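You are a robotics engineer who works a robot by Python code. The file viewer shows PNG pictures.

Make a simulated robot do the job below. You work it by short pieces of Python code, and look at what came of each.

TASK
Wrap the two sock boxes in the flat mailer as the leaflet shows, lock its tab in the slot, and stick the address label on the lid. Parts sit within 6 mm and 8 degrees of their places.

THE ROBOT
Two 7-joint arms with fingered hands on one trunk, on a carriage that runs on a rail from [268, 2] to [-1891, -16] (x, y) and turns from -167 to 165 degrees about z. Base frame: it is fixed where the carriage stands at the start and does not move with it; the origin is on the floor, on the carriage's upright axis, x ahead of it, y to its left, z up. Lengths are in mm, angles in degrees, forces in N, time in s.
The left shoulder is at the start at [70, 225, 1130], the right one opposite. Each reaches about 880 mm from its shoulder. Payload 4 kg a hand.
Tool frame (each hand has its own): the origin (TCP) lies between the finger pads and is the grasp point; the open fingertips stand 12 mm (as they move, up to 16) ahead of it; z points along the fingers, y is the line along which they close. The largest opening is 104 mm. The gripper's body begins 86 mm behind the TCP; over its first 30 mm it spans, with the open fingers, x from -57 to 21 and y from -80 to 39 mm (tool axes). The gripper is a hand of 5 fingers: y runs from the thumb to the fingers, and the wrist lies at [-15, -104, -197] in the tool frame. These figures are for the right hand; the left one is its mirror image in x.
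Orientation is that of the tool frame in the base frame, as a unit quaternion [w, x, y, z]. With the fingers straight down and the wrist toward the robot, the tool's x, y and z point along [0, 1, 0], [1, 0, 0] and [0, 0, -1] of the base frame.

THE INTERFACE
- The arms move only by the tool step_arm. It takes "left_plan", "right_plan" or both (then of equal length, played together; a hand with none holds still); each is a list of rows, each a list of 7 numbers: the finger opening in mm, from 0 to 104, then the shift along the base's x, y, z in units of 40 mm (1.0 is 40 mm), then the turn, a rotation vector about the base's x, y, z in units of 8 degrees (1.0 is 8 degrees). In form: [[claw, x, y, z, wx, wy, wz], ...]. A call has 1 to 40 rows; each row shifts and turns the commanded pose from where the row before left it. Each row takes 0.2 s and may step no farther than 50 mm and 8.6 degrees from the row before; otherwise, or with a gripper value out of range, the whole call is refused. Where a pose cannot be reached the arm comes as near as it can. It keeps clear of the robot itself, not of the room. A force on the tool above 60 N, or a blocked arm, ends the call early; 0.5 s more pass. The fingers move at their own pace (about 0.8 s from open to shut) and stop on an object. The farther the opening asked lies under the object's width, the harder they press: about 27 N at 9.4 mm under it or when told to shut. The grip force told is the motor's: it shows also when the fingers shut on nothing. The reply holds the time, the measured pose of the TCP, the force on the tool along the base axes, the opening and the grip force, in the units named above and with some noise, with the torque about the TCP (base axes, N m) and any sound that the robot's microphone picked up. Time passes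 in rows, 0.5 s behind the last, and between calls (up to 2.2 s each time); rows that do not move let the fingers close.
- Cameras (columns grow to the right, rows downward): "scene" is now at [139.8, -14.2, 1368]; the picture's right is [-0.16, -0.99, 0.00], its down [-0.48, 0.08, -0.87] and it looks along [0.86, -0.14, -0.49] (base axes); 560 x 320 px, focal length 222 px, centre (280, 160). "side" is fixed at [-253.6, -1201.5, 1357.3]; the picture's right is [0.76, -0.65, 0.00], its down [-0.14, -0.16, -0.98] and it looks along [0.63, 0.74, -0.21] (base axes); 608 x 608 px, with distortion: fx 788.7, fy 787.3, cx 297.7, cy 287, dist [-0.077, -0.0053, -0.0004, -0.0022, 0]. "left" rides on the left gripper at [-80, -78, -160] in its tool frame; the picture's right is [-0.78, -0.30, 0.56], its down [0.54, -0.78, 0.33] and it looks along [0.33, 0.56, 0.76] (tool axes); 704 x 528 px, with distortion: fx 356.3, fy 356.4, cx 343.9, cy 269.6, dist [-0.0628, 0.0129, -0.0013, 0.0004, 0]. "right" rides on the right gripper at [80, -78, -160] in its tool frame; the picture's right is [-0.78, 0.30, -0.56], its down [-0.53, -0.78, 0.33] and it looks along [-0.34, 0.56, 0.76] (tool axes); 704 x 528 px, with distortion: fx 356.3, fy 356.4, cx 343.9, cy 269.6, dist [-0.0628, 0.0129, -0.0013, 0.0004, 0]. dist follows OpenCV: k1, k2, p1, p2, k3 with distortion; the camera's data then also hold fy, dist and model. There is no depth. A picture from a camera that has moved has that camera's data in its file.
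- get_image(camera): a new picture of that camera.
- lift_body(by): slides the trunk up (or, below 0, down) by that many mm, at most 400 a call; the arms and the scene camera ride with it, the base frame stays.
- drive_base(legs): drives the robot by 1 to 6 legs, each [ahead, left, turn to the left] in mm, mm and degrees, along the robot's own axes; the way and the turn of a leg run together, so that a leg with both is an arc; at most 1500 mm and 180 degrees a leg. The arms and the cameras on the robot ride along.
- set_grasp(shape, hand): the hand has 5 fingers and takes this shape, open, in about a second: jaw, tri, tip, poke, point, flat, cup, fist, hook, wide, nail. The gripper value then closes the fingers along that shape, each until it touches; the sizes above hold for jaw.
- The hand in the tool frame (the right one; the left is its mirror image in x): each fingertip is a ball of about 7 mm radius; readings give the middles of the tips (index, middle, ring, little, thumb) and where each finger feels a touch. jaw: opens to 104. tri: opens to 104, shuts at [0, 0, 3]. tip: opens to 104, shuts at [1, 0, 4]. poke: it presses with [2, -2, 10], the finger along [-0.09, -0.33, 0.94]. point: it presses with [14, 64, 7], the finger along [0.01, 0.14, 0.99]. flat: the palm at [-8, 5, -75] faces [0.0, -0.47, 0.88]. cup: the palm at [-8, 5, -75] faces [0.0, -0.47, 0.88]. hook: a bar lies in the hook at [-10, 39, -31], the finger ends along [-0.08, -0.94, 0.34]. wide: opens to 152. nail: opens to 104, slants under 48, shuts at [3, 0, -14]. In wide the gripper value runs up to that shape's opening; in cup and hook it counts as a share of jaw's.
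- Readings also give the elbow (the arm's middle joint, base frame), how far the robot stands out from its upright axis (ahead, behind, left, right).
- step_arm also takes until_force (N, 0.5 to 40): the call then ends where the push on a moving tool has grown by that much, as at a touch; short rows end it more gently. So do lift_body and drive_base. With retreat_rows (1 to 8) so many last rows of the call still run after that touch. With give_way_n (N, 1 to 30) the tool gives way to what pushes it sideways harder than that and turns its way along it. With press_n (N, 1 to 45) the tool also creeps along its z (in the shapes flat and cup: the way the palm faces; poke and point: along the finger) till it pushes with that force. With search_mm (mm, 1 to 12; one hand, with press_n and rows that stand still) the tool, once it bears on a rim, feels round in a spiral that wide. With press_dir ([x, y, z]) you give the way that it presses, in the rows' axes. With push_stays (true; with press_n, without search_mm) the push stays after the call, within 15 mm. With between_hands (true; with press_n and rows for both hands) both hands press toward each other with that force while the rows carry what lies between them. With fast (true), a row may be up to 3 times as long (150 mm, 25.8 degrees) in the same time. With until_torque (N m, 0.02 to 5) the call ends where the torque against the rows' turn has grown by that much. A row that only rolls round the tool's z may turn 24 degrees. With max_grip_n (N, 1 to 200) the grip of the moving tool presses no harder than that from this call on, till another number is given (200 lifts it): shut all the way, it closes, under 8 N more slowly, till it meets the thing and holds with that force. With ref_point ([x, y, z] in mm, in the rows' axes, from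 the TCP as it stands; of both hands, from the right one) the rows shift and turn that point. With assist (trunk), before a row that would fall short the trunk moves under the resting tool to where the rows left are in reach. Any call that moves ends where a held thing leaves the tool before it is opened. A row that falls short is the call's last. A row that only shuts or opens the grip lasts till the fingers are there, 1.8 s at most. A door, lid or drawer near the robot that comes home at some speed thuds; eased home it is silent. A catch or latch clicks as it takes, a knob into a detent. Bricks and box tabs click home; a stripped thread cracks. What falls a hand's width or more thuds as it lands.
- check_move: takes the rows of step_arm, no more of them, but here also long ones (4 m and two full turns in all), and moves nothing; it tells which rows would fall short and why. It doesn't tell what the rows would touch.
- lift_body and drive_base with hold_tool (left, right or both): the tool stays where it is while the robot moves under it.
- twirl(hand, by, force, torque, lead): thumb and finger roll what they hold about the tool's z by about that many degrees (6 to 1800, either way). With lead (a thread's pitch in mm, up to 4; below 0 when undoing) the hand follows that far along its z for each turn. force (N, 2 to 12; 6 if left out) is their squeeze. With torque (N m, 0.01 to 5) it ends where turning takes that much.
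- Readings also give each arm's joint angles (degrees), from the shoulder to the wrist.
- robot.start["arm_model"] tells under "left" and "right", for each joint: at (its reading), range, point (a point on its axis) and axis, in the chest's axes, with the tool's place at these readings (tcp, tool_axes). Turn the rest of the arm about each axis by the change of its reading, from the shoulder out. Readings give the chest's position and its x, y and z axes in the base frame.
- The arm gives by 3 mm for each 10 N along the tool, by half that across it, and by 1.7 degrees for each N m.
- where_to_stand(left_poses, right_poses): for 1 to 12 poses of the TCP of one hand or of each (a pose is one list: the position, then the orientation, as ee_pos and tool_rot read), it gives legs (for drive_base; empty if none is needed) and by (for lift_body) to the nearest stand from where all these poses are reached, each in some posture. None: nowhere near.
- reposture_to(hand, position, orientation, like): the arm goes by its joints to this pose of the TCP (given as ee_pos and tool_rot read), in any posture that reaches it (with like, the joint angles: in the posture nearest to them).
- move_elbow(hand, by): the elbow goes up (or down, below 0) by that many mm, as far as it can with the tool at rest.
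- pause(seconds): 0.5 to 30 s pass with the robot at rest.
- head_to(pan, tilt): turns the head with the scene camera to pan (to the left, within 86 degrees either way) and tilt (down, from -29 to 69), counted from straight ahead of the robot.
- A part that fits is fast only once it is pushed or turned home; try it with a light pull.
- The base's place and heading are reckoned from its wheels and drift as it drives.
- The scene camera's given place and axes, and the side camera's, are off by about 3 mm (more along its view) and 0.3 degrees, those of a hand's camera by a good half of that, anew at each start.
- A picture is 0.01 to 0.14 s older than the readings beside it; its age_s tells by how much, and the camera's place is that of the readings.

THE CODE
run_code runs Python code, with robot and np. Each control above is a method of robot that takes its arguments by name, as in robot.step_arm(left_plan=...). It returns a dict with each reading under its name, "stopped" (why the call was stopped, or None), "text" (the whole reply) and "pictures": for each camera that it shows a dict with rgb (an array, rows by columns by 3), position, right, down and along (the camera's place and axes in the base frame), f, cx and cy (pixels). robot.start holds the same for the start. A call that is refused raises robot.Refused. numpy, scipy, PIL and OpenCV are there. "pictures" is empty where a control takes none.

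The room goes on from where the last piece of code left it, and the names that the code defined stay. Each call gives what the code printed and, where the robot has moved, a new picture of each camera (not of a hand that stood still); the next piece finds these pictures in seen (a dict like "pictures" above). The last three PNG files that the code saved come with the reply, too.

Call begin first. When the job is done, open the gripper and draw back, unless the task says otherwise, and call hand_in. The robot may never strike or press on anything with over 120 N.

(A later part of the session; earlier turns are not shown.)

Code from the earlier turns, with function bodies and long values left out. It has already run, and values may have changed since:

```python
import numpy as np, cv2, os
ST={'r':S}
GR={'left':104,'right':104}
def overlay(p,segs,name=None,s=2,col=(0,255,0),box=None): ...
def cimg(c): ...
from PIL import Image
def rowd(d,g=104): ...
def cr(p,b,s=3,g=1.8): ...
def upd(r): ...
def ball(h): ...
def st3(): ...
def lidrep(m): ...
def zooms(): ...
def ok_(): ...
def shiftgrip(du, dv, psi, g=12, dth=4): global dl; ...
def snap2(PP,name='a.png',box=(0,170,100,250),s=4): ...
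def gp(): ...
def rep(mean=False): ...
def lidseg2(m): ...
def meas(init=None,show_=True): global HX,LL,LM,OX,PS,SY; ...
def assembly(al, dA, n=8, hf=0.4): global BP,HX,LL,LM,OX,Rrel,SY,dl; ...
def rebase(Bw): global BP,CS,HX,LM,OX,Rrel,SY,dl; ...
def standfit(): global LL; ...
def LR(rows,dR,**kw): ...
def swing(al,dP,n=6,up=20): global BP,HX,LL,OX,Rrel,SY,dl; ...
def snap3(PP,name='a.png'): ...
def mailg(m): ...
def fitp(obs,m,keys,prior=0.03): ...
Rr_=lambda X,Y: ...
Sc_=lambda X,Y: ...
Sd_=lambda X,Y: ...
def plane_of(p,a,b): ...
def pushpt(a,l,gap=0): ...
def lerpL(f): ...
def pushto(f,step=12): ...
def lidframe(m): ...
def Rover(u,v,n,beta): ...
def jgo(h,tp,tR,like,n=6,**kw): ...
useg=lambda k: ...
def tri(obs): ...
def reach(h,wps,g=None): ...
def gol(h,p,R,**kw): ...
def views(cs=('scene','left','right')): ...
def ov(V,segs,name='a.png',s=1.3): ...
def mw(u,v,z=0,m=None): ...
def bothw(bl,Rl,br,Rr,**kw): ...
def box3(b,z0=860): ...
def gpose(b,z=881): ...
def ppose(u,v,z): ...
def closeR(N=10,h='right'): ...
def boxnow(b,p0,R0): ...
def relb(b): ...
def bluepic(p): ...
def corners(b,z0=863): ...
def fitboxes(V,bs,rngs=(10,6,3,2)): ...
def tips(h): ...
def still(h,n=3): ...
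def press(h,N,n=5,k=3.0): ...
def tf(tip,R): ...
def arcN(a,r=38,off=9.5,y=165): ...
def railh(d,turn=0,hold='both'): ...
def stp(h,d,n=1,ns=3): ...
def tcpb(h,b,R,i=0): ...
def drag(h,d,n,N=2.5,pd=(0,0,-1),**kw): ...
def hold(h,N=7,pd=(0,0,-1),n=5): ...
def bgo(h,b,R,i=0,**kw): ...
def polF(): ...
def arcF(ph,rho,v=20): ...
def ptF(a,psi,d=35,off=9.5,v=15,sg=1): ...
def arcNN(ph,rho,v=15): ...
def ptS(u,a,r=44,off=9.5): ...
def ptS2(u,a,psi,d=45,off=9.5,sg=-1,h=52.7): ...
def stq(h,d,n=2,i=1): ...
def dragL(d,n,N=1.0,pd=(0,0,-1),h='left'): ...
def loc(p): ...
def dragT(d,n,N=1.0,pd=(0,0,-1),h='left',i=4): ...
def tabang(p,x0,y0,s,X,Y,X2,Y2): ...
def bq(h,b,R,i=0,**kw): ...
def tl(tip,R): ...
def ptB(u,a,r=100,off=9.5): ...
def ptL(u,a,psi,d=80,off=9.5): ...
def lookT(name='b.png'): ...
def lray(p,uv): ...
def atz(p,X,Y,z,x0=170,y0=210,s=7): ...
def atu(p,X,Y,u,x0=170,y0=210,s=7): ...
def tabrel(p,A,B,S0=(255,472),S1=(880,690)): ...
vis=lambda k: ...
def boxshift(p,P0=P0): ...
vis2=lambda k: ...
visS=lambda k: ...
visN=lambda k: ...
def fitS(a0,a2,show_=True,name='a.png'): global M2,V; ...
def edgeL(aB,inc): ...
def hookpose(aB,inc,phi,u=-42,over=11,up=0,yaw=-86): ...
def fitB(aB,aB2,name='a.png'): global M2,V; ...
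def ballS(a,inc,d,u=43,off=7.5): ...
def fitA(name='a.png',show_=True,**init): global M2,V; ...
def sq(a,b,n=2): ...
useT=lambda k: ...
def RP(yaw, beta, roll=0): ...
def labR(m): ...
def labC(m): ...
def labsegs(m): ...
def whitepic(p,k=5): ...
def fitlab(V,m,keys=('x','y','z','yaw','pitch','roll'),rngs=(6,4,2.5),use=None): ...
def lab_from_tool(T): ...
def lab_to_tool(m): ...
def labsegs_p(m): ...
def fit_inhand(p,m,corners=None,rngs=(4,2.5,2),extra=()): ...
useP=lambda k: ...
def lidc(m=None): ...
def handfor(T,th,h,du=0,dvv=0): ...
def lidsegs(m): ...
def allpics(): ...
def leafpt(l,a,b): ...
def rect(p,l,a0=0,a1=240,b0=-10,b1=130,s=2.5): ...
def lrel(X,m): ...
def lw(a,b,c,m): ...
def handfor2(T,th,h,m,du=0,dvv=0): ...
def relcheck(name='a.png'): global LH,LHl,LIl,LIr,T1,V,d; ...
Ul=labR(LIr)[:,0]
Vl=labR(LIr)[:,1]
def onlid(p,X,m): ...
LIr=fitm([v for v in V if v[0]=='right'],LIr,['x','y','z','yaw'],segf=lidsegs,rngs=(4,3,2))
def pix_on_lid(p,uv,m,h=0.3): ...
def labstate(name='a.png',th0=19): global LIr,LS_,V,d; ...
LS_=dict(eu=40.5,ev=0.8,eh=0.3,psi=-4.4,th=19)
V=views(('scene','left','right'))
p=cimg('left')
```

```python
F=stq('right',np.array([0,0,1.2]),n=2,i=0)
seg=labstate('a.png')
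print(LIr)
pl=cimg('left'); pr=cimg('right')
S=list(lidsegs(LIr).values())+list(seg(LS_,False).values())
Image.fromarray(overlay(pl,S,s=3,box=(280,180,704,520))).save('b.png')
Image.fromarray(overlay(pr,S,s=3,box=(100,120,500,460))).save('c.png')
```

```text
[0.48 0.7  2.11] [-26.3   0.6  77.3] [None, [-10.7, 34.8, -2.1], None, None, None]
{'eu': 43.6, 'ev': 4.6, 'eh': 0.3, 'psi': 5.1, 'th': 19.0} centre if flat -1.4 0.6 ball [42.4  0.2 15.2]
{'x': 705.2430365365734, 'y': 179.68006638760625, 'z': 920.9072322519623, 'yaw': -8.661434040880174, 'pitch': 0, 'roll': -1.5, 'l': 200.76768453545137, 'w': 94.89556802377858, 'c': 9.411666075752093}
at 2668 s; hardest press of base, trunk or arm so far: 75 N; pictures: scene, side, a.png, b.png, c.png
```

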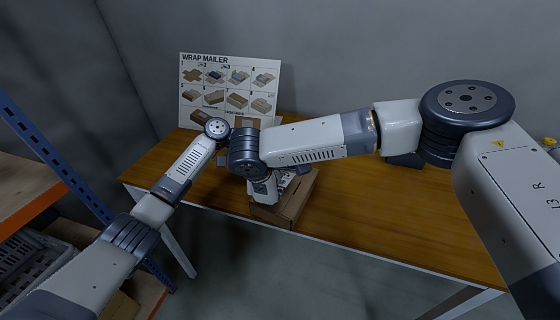

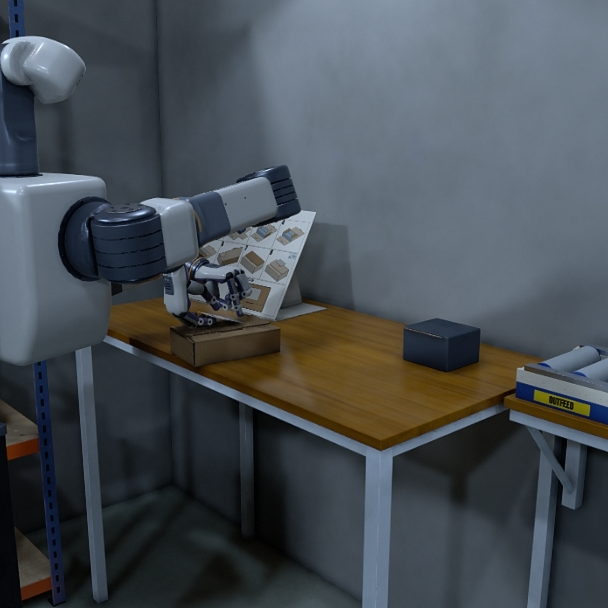

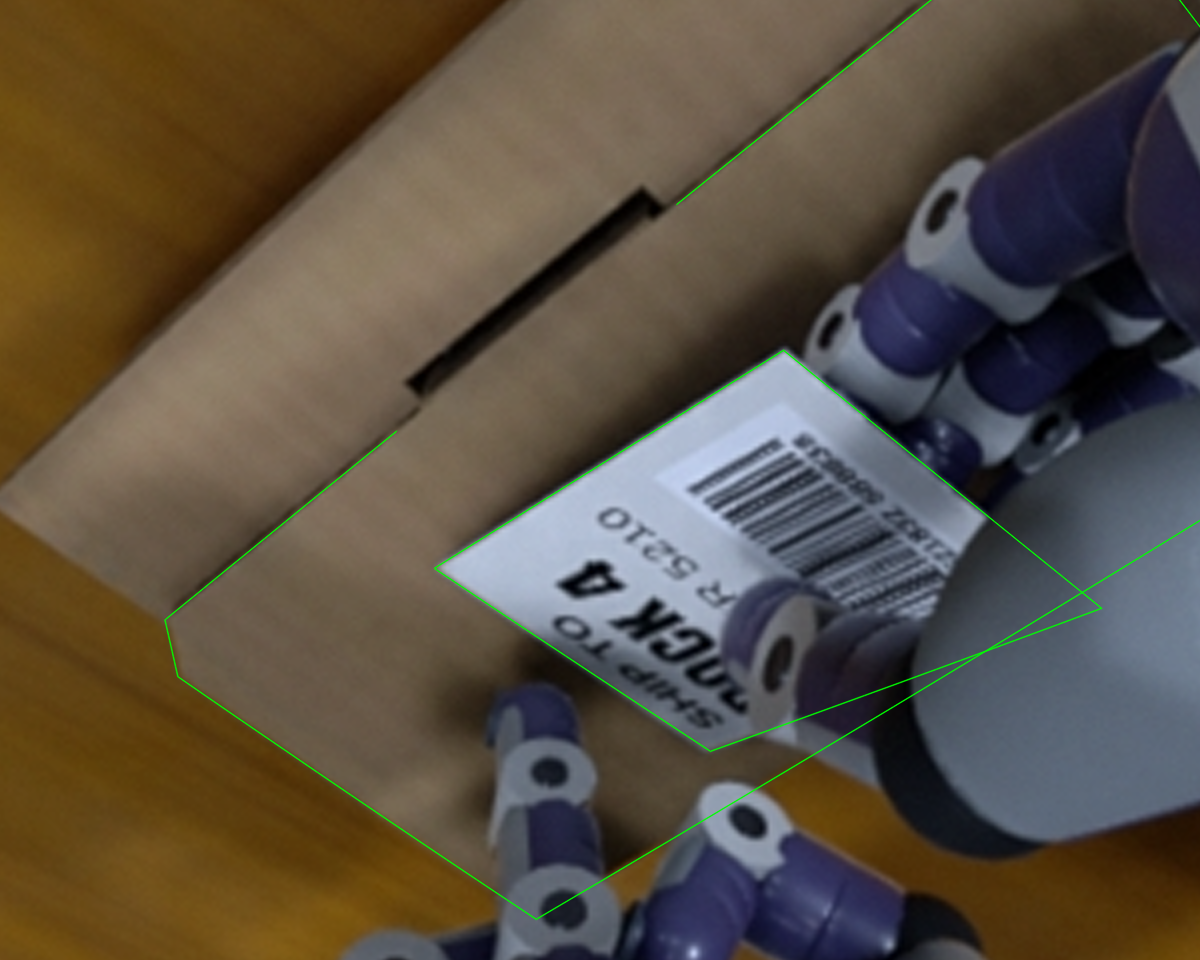

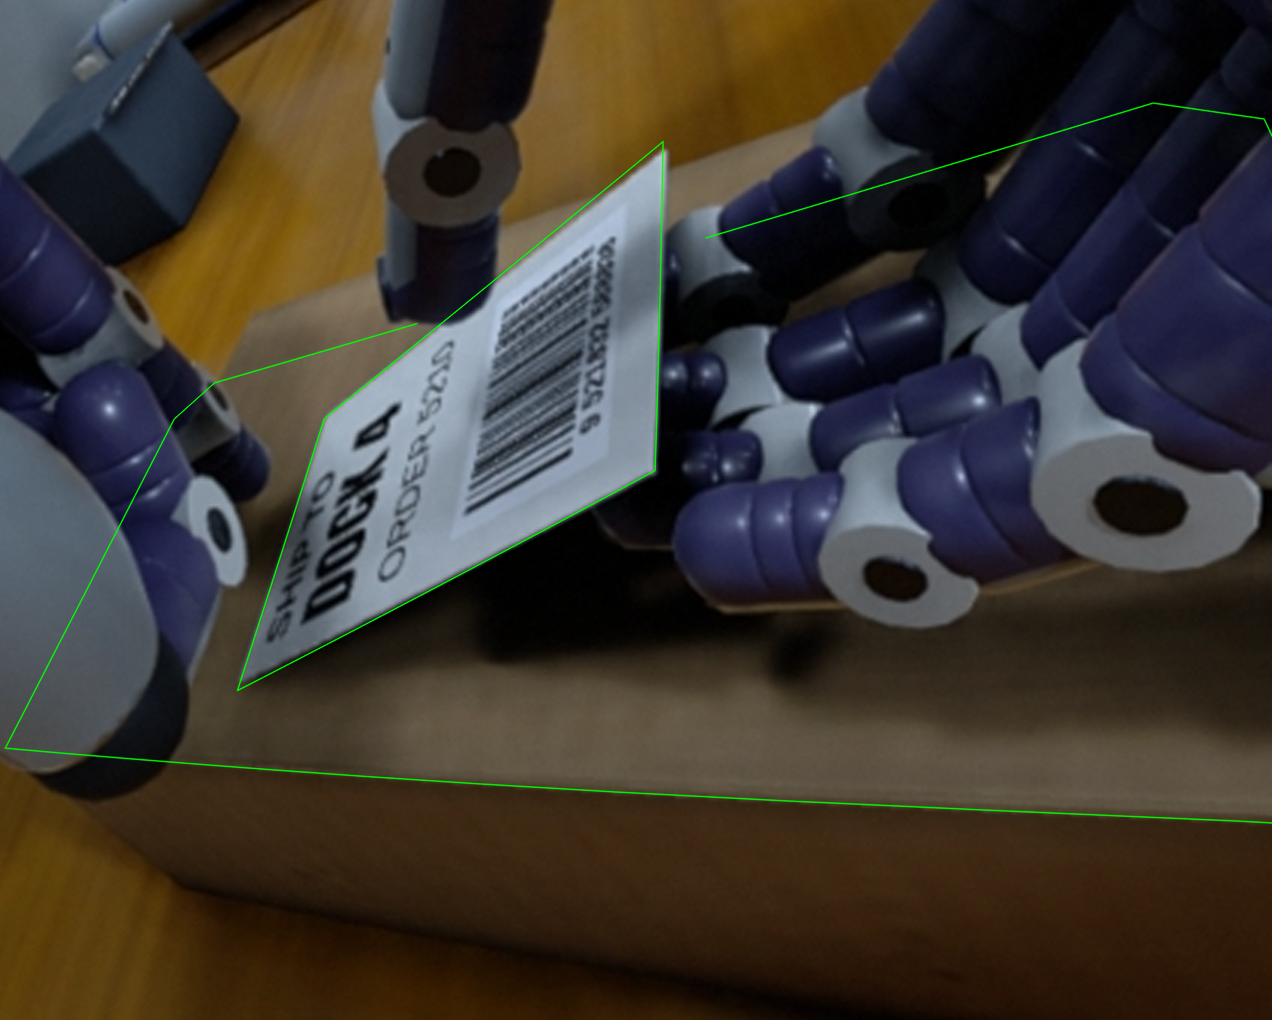

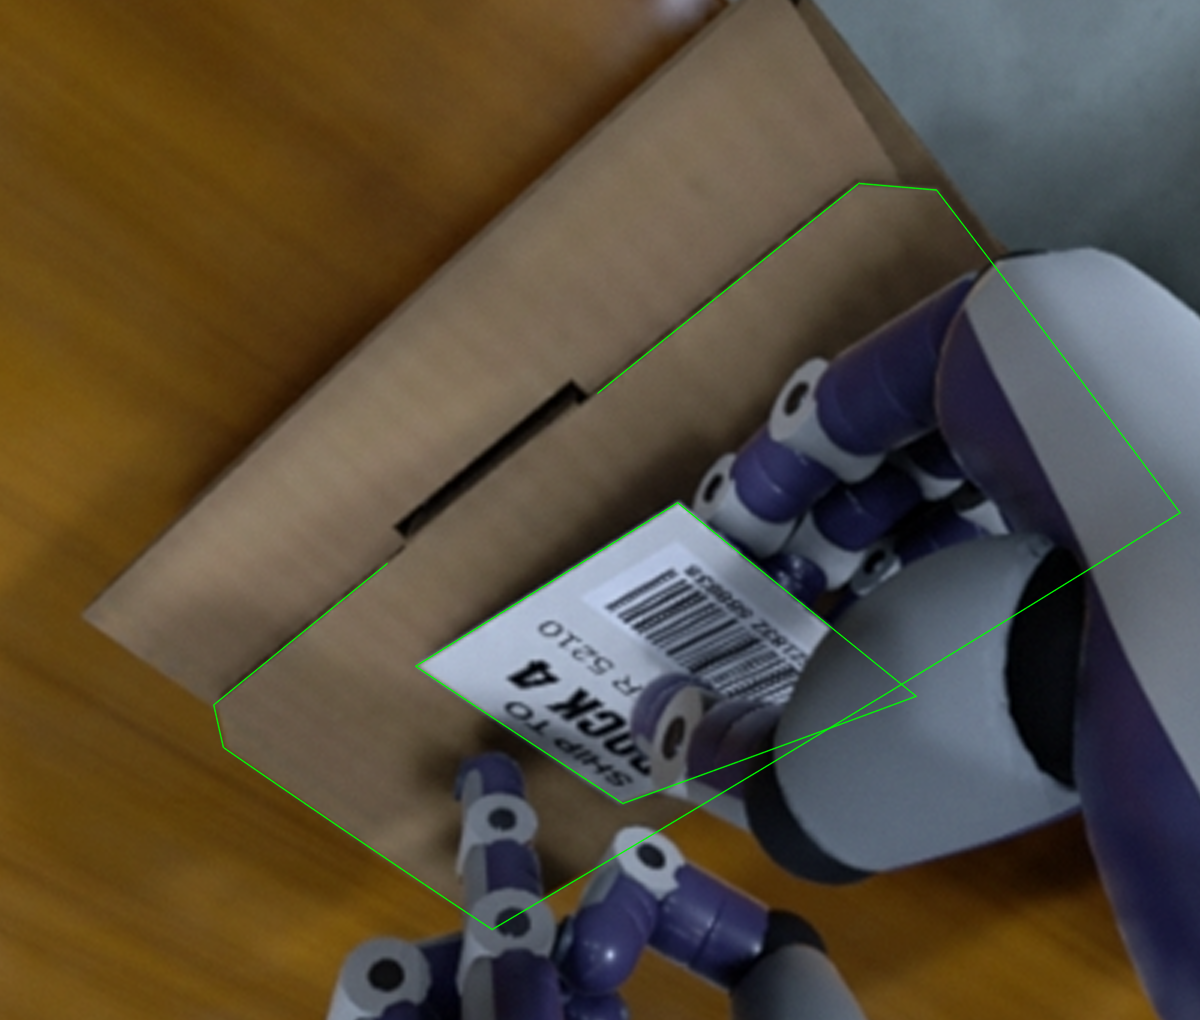

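```python
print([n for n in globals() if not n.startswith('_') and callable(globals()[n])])
b=ball('left'); print(b, ST['r']['left_fingertips'])
def cross(X,r=7): return [(X-np.eye(3)[i]*r,X+np.eye(3)[i]*r) for i in range(3)]
S2=cross(b)+[s for t in tips('right') for s in cross(t)]
Image.fromarray(overlay(pl,S2,s=4,box=(280,220,580,460))).save('b.png')
Image.fromarray(overlay(pr,S2,s=4,box=(160,230,460,470))).save('c.png')
```

```text
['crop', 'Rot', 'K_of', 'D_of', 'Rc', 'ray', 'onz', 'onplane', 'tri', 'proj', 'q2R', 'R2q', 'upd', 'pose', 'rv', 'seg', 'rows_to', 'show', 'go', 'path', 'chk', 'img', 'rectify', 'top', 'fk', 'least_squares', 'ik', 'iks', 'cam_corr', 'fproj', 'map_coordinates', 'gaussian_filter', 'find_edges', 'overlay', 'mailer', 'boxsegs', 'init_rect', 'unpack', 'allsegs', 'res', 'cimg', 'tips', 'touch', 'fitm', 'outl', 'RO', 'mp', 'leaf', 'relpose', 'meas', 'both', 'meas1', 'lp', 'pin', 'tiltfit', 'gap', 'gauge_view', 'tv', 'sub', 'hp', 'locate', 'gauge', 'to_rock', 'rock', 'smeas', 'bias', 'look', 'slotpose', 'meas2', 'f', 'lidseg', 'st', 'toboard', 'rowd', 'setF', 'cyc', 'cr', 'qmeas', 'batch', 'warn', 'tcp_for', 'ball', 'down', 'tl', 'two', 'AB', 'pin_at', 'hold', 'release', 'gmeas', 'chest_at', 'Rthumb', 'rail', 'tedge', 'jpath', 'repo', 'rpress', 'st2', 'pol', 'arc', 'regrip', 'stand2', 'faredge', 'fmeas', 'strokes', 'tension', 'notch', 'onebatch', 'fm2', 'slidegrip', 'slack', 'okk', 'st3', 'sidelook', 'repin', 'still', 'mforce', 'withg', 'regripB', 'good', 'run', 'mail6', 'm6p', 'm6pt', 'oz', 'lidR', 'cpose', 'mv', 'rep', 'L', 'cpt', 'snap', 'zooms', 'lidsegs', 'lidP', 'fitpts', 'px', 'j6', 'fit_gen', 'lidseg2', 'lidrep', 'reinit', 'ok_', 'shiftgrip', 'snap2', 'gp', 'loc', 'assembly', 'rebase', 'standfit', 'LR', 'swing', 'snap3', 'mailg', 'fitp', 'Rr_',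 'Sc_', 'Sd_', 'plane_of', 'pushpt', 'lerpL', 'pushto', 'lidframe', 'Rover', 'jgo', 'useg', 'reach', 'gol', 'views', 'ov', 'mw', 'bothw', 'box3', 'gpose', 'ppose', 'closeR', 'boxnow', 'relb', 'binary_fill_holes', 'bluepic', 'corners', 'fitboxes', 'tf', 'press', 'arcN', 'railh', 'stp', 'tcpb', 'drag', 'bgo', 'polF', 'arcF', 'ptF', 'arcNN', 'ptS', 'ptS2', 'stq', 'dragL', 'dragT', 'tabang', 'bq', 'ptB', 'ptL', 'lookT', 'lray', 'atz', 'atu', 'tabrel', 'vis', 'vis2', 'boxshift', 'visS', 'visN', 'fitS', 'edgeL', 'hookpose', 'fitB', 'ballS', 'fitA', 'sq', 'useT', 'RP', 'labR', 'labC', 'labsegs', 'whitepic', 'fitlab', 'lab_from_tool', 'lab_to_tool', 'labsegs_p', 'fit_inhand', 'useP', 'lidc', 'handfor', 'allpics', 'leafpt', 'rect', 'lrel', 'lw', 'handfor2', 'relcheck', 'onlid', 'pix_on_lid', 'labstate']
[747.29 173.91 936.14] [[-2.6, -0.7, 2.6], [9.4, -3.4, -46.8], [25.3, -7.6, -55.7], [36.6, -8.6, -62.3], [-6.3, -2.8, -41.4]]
at 2668 s; hardest press of base, trunk or arm so far: 75 N; pictures: b.png, c.png
```

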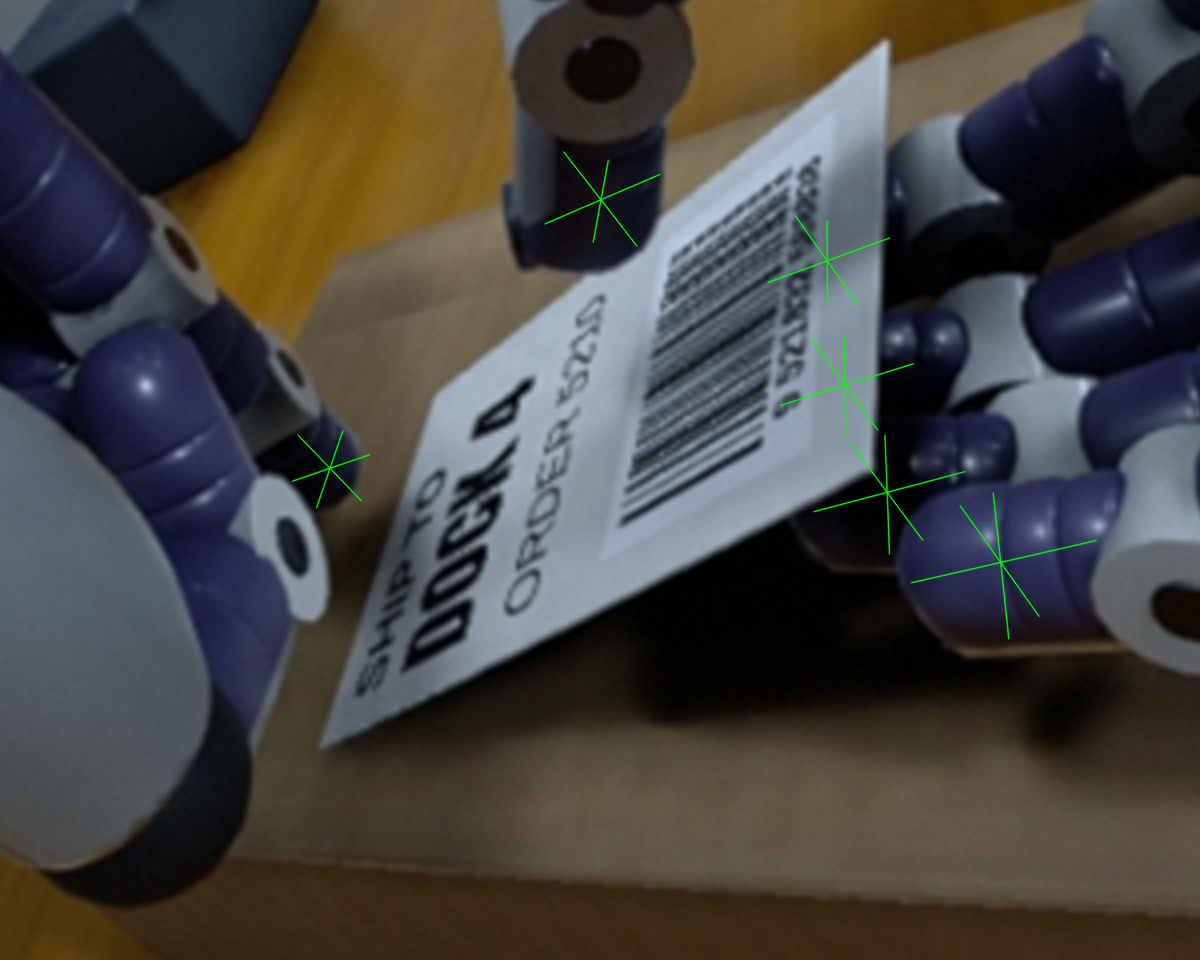

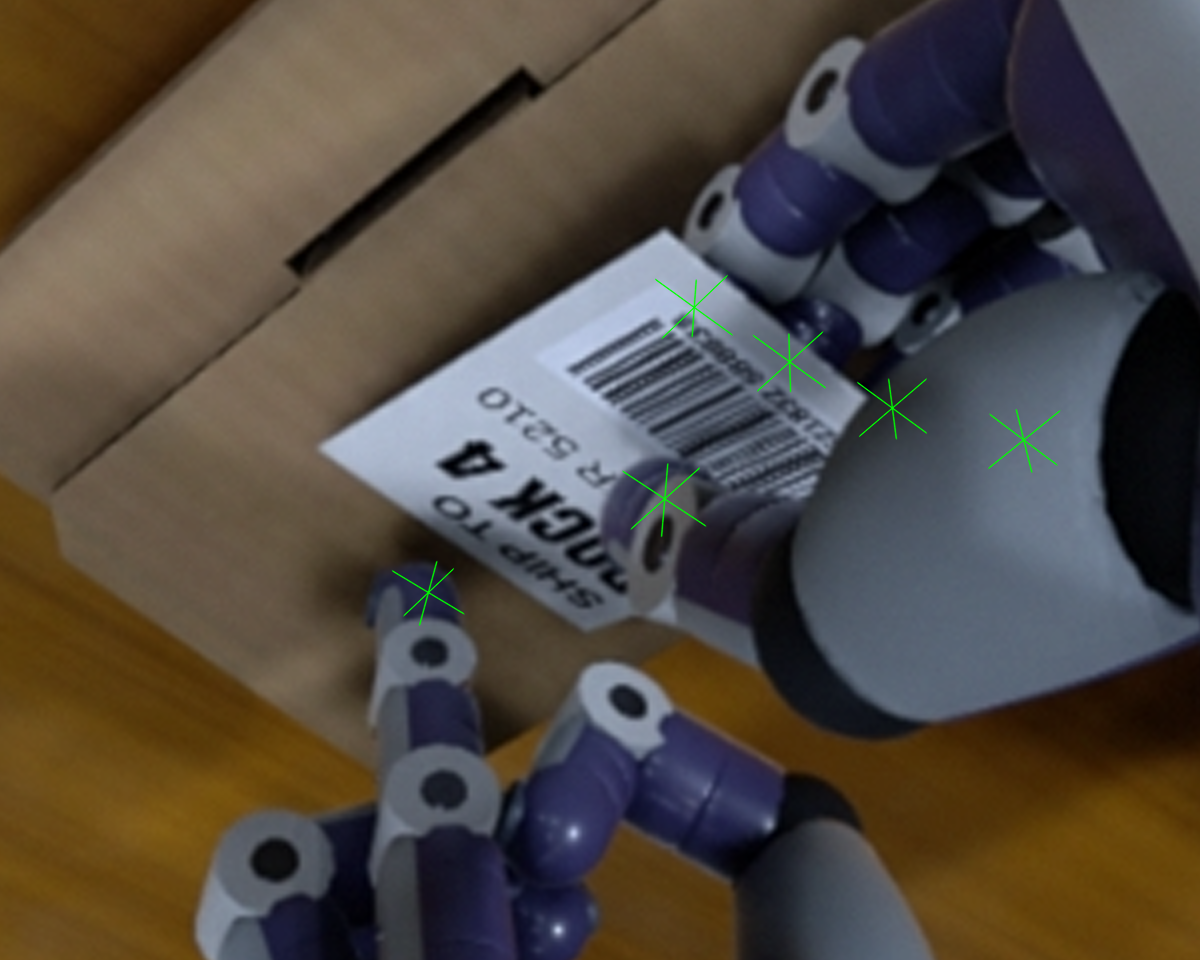

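```python
def lb(u,v,z,step=3,f=None):
    t=lw(u,v,z,LIr); d_=t-ball('left'); n=max(2,int(np.ceil(np.linalg.norm(d_)/step)))
    kw={} if f is None else dict(until_force=f)
    r=upd(robot.step_arm(left_plan=[rowd(d_/n,GR['left'])]*n,**kw)); F=still('left',3)
    print('  L',r['stopped'],F,lrel(ball('left'),LIr),ST['r'].get('left_touch')); return F
lb(46,46,18,step=6)
lb(23,46,17,step=6,f=2.5)
lb(23,45,9,step=3,f=1.5)
seg=labstate('a.png')
pl=cimg('left'); Image.fromarray(cr(pl,(200,120,704,520),2)).save('b.png')
```

```text
L None [-0.46 -0.01 -0.44] [48.5 45.3 17.6] [[-3.5, -3.9, 6.8], None, None, None, None]
  L None [ 0.07 -0.13 -0.1 ] [22.3 46.7 18. ] [[-3.5, -3.9, 6.8], None, None, None, None]
  L None [-0.17  0.1  -0.17] [21.3 45.   8.6] [[-3.5, -3.9, 6.8], None, None, None, None]
{'eu': 44.2, 'ev': 5.6, 'eh': 0.3, 'psi': 6.0, 'th': 18.6} centre if flat -0.7 0.8 ball [21.  45.   8.8]
at 2675 s; hardest press of base, trunk or arm so far: 75 N; pictures: scene, left, side, a.png, b.png
```

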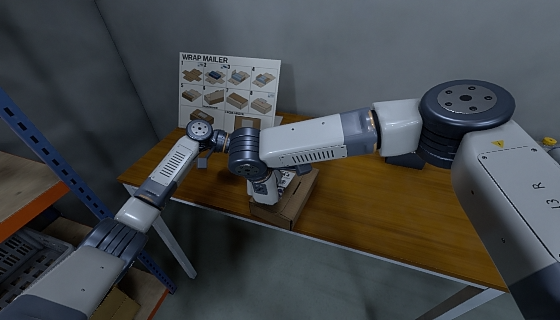

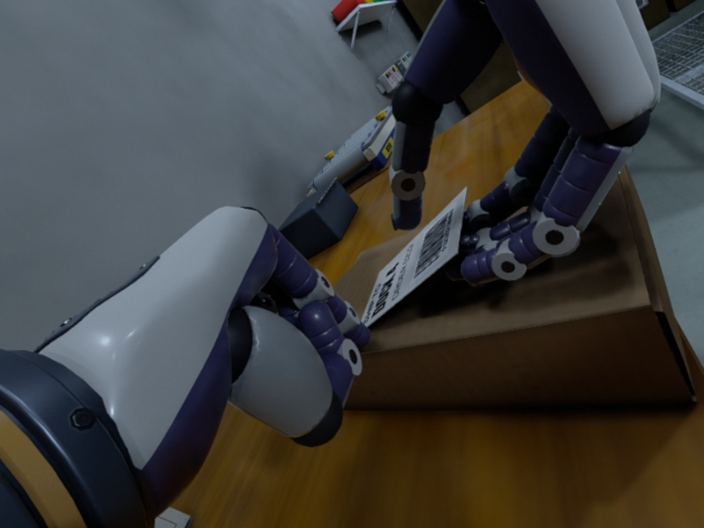

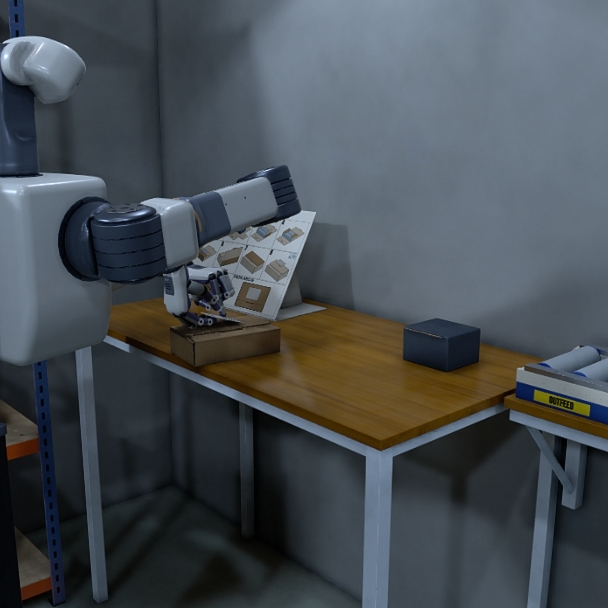

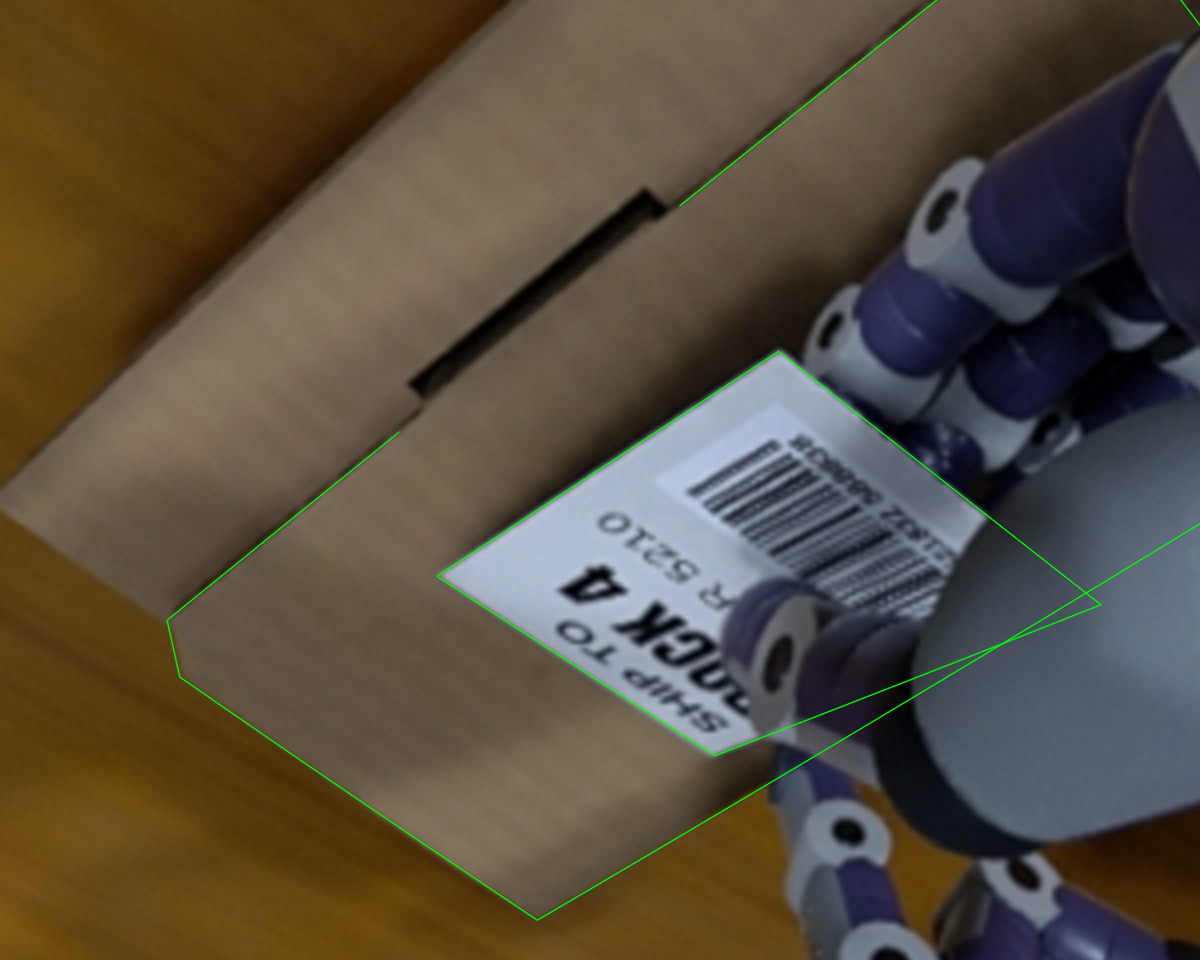

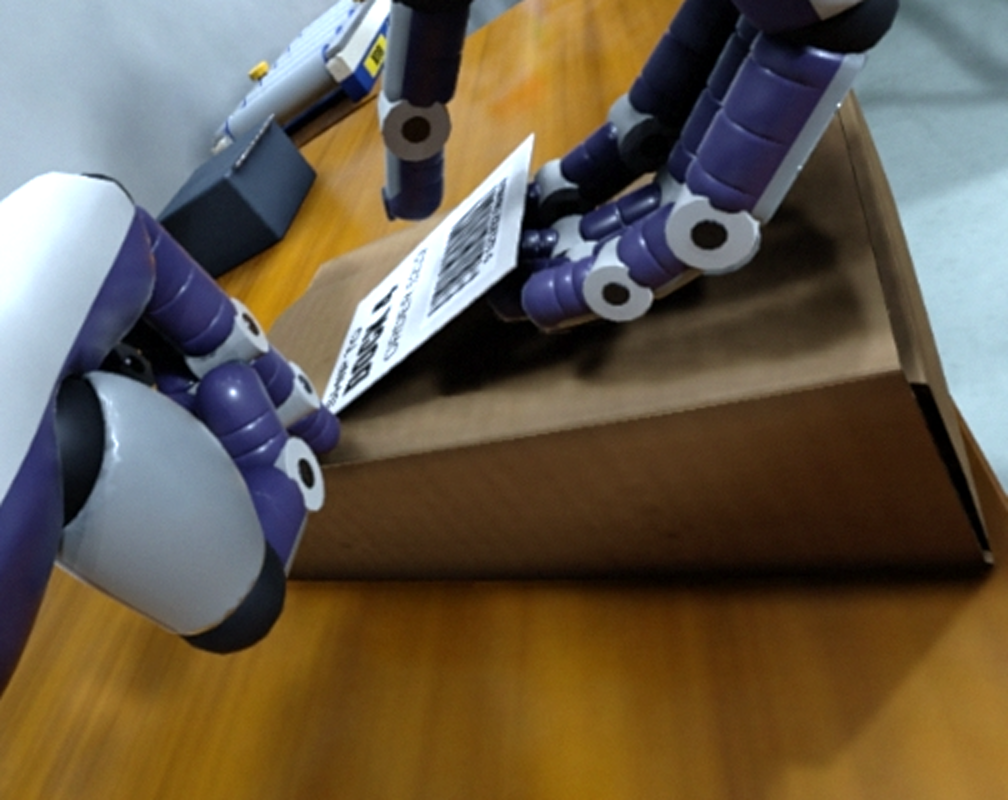

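```python
lb(22,39,8,step=1.5)
seg=labstate('a.png')
if LS_['psi']>2.5:
    b=lrel(ball('left'),LIr)
    lb(22,b[1]-2,8,step=1.0)
    seg=labstate('a.png')
```

```text
L None [ 0.3  -0.13  0.2 ] [23.4 37.7  8.7] [[-3.5, -3.9, 6.8], None, None, None, None]
{'eu': 45.3, 'ev': 2.4, 'eh': 0.3, 'psi': 4.2, 'th': 18.5} centre if flat 0.2 -0.9 ball [23.5 37.6  8.7]
  L None [-0.28 -0.01 -0.24] [21.3 37.9  7.3] [[-3.5, -3.9, 6.8], None, None, None, None]
{'eu': 46.5, 'ev': 1.0, 'eh': 0.3, 'psi': 4.7, 'th': 18.3} centre if flat 1.4 -2.7 ball [21.4 38.   7.2]
at 2679 s; hardest press of base, trunk or arm so far: 75 N; pictures: scene, left, side, a.png
```

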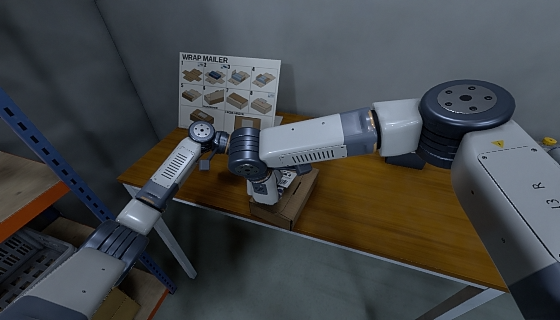

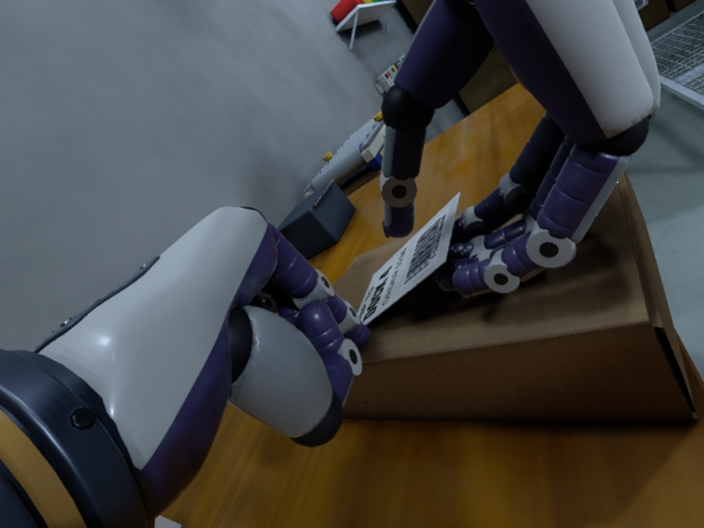

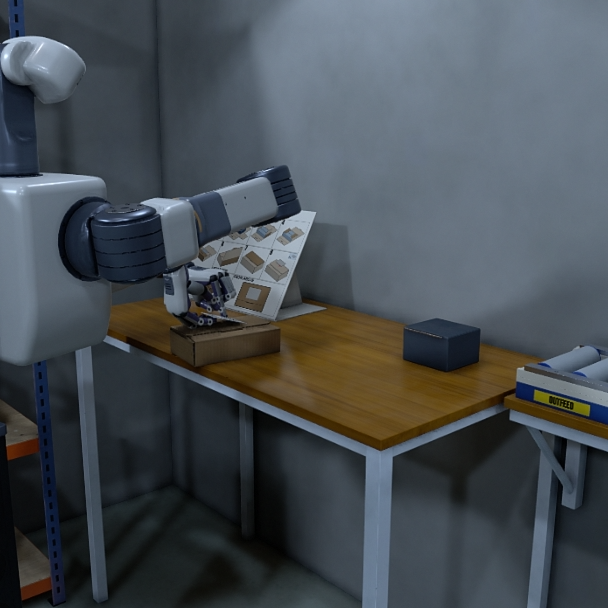

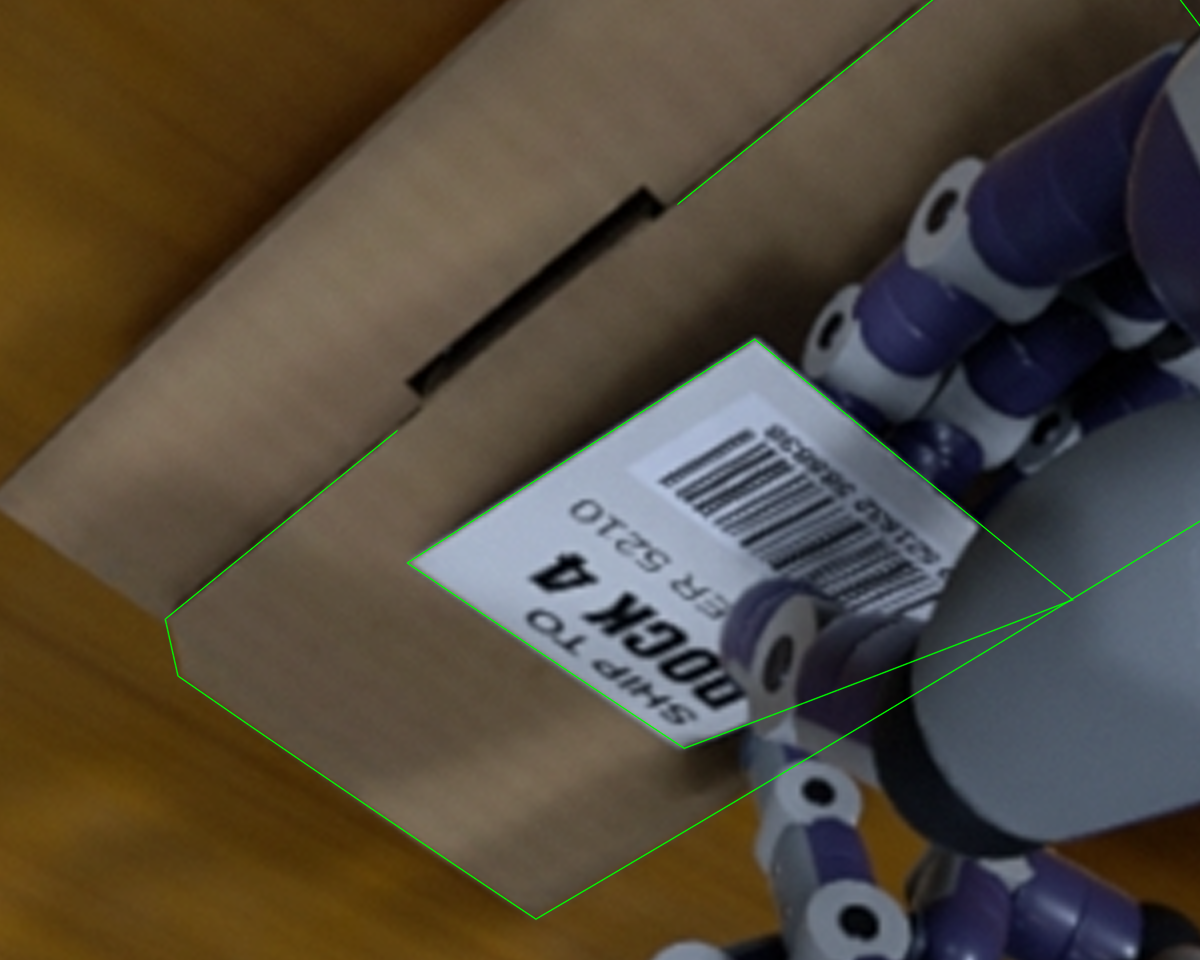

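```python
F=stq('right',Vl*4.5-Ul*1.5+np.array([0,0,0.8]),n=5,i=0)
seg=labstate('a.png')
print([lrel(t,LIr) for t in tips('right')])
```

```text
[-0.07 -0.14  0.36] [-26.8   5.2  76.7] [None, [-10.6, 34.8, -2.4], None, None, None]
{'eu': 47.5, 'ev': 0.2, 'eh': 0.3, 'psi': 2.6, 'th': 18.1} centre if flat 2.3 -1.8 ball [21.7 38.4  7. ]
[array([-27.7,  -9.8,  15.4]), array([-31.7,   7.4,  14.4]), array([-37.9,  22.6,  15. ]), array([-51.1,  35.6,  20.5]), array([-15.8,  -1.2,  38.3])]
at 2681 s; hardest press of base, trunk or arm so far: 75 N; pictures: scene, right, side, a.png
```

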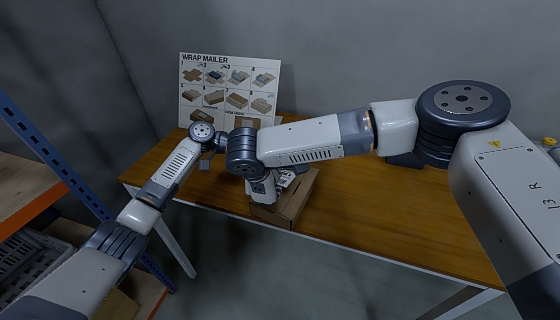

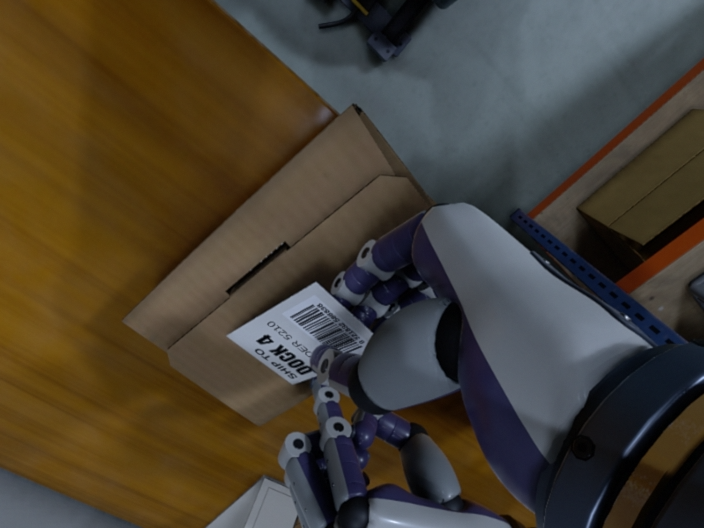

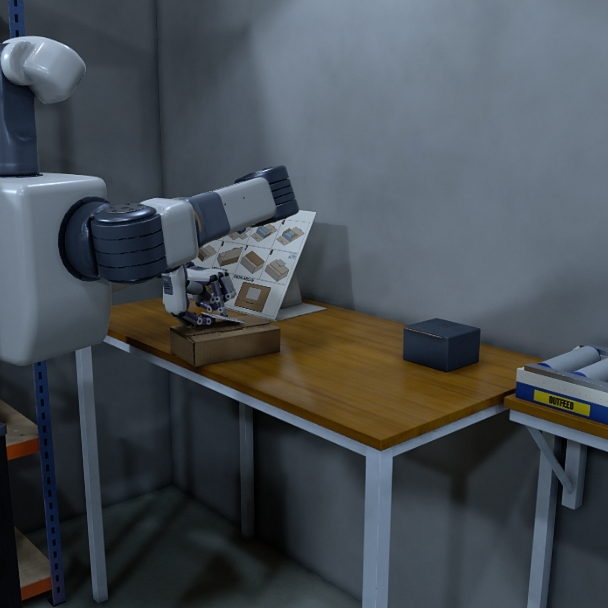

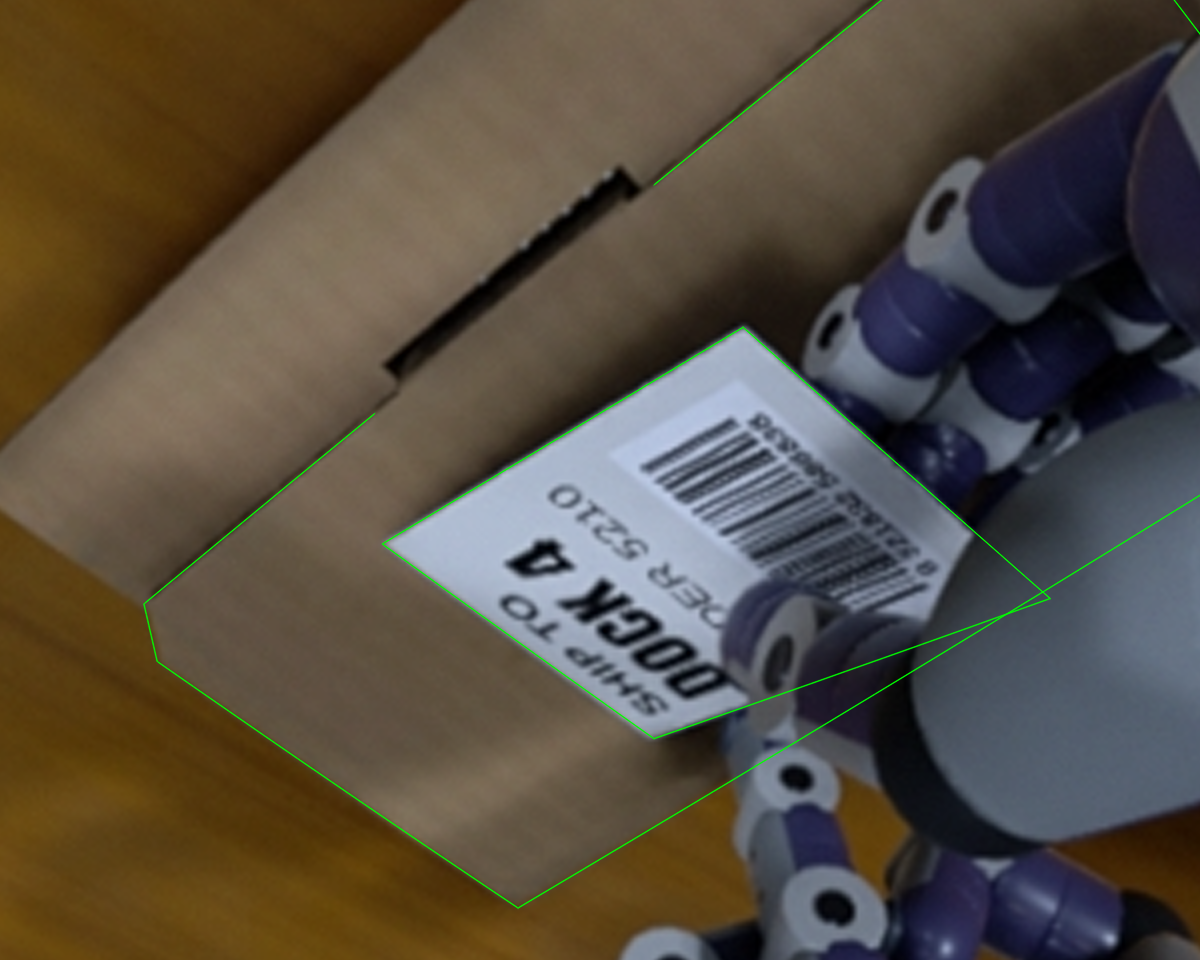

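```python
b0=ball('left')
pts=[lw(23,42,19,LIr),lw(30,1,19,LIr)]
rows=[]; c=b0
for t,n in zip(pts,(2,4)):
    rows+=[rowd((t-c)/n,104)]*n; c=t
r=upd(robot.step_arm(left_plan=rows)); print(r['stopped'],r['left_wrist_force'],lrel(ball('left'),LIr))
r=upd(robot.step_arm(left_plan=[rowd((0,0,-1.2),104)]*9,until_force=1.0)); print(r['stopped'],r['left_wrist_force'],lrel(ball('left'),LIr))
seg=labstate('a.png')
pl=cimg('left'); Image.fromarray(cr(pl,(260,160,660,460),3)).save('b.png')
```

```text
None [0.3, 0.3, -0.7] [29.4 -0.3 19.3]
stopped in row 9 (left hand): the force on the tool changed by as much as was asked; the commanded pose now lies on the row's line, as far along as the tool got [-0.8, 0.1, 1.1] [31.9 -0.2  9.9]
{'eu': 47.4, 'ev': 0.3, 'eh': 0.3, 'psi': 2.9, 'th': 18.0} centre if flat 2.3 -2.0 ball [32.1 -0.2  9.8]
at 2685 s; hardest press of base, trunk or arm so far: 75 N; pictures: scene, left, side, a.png, b.png
```

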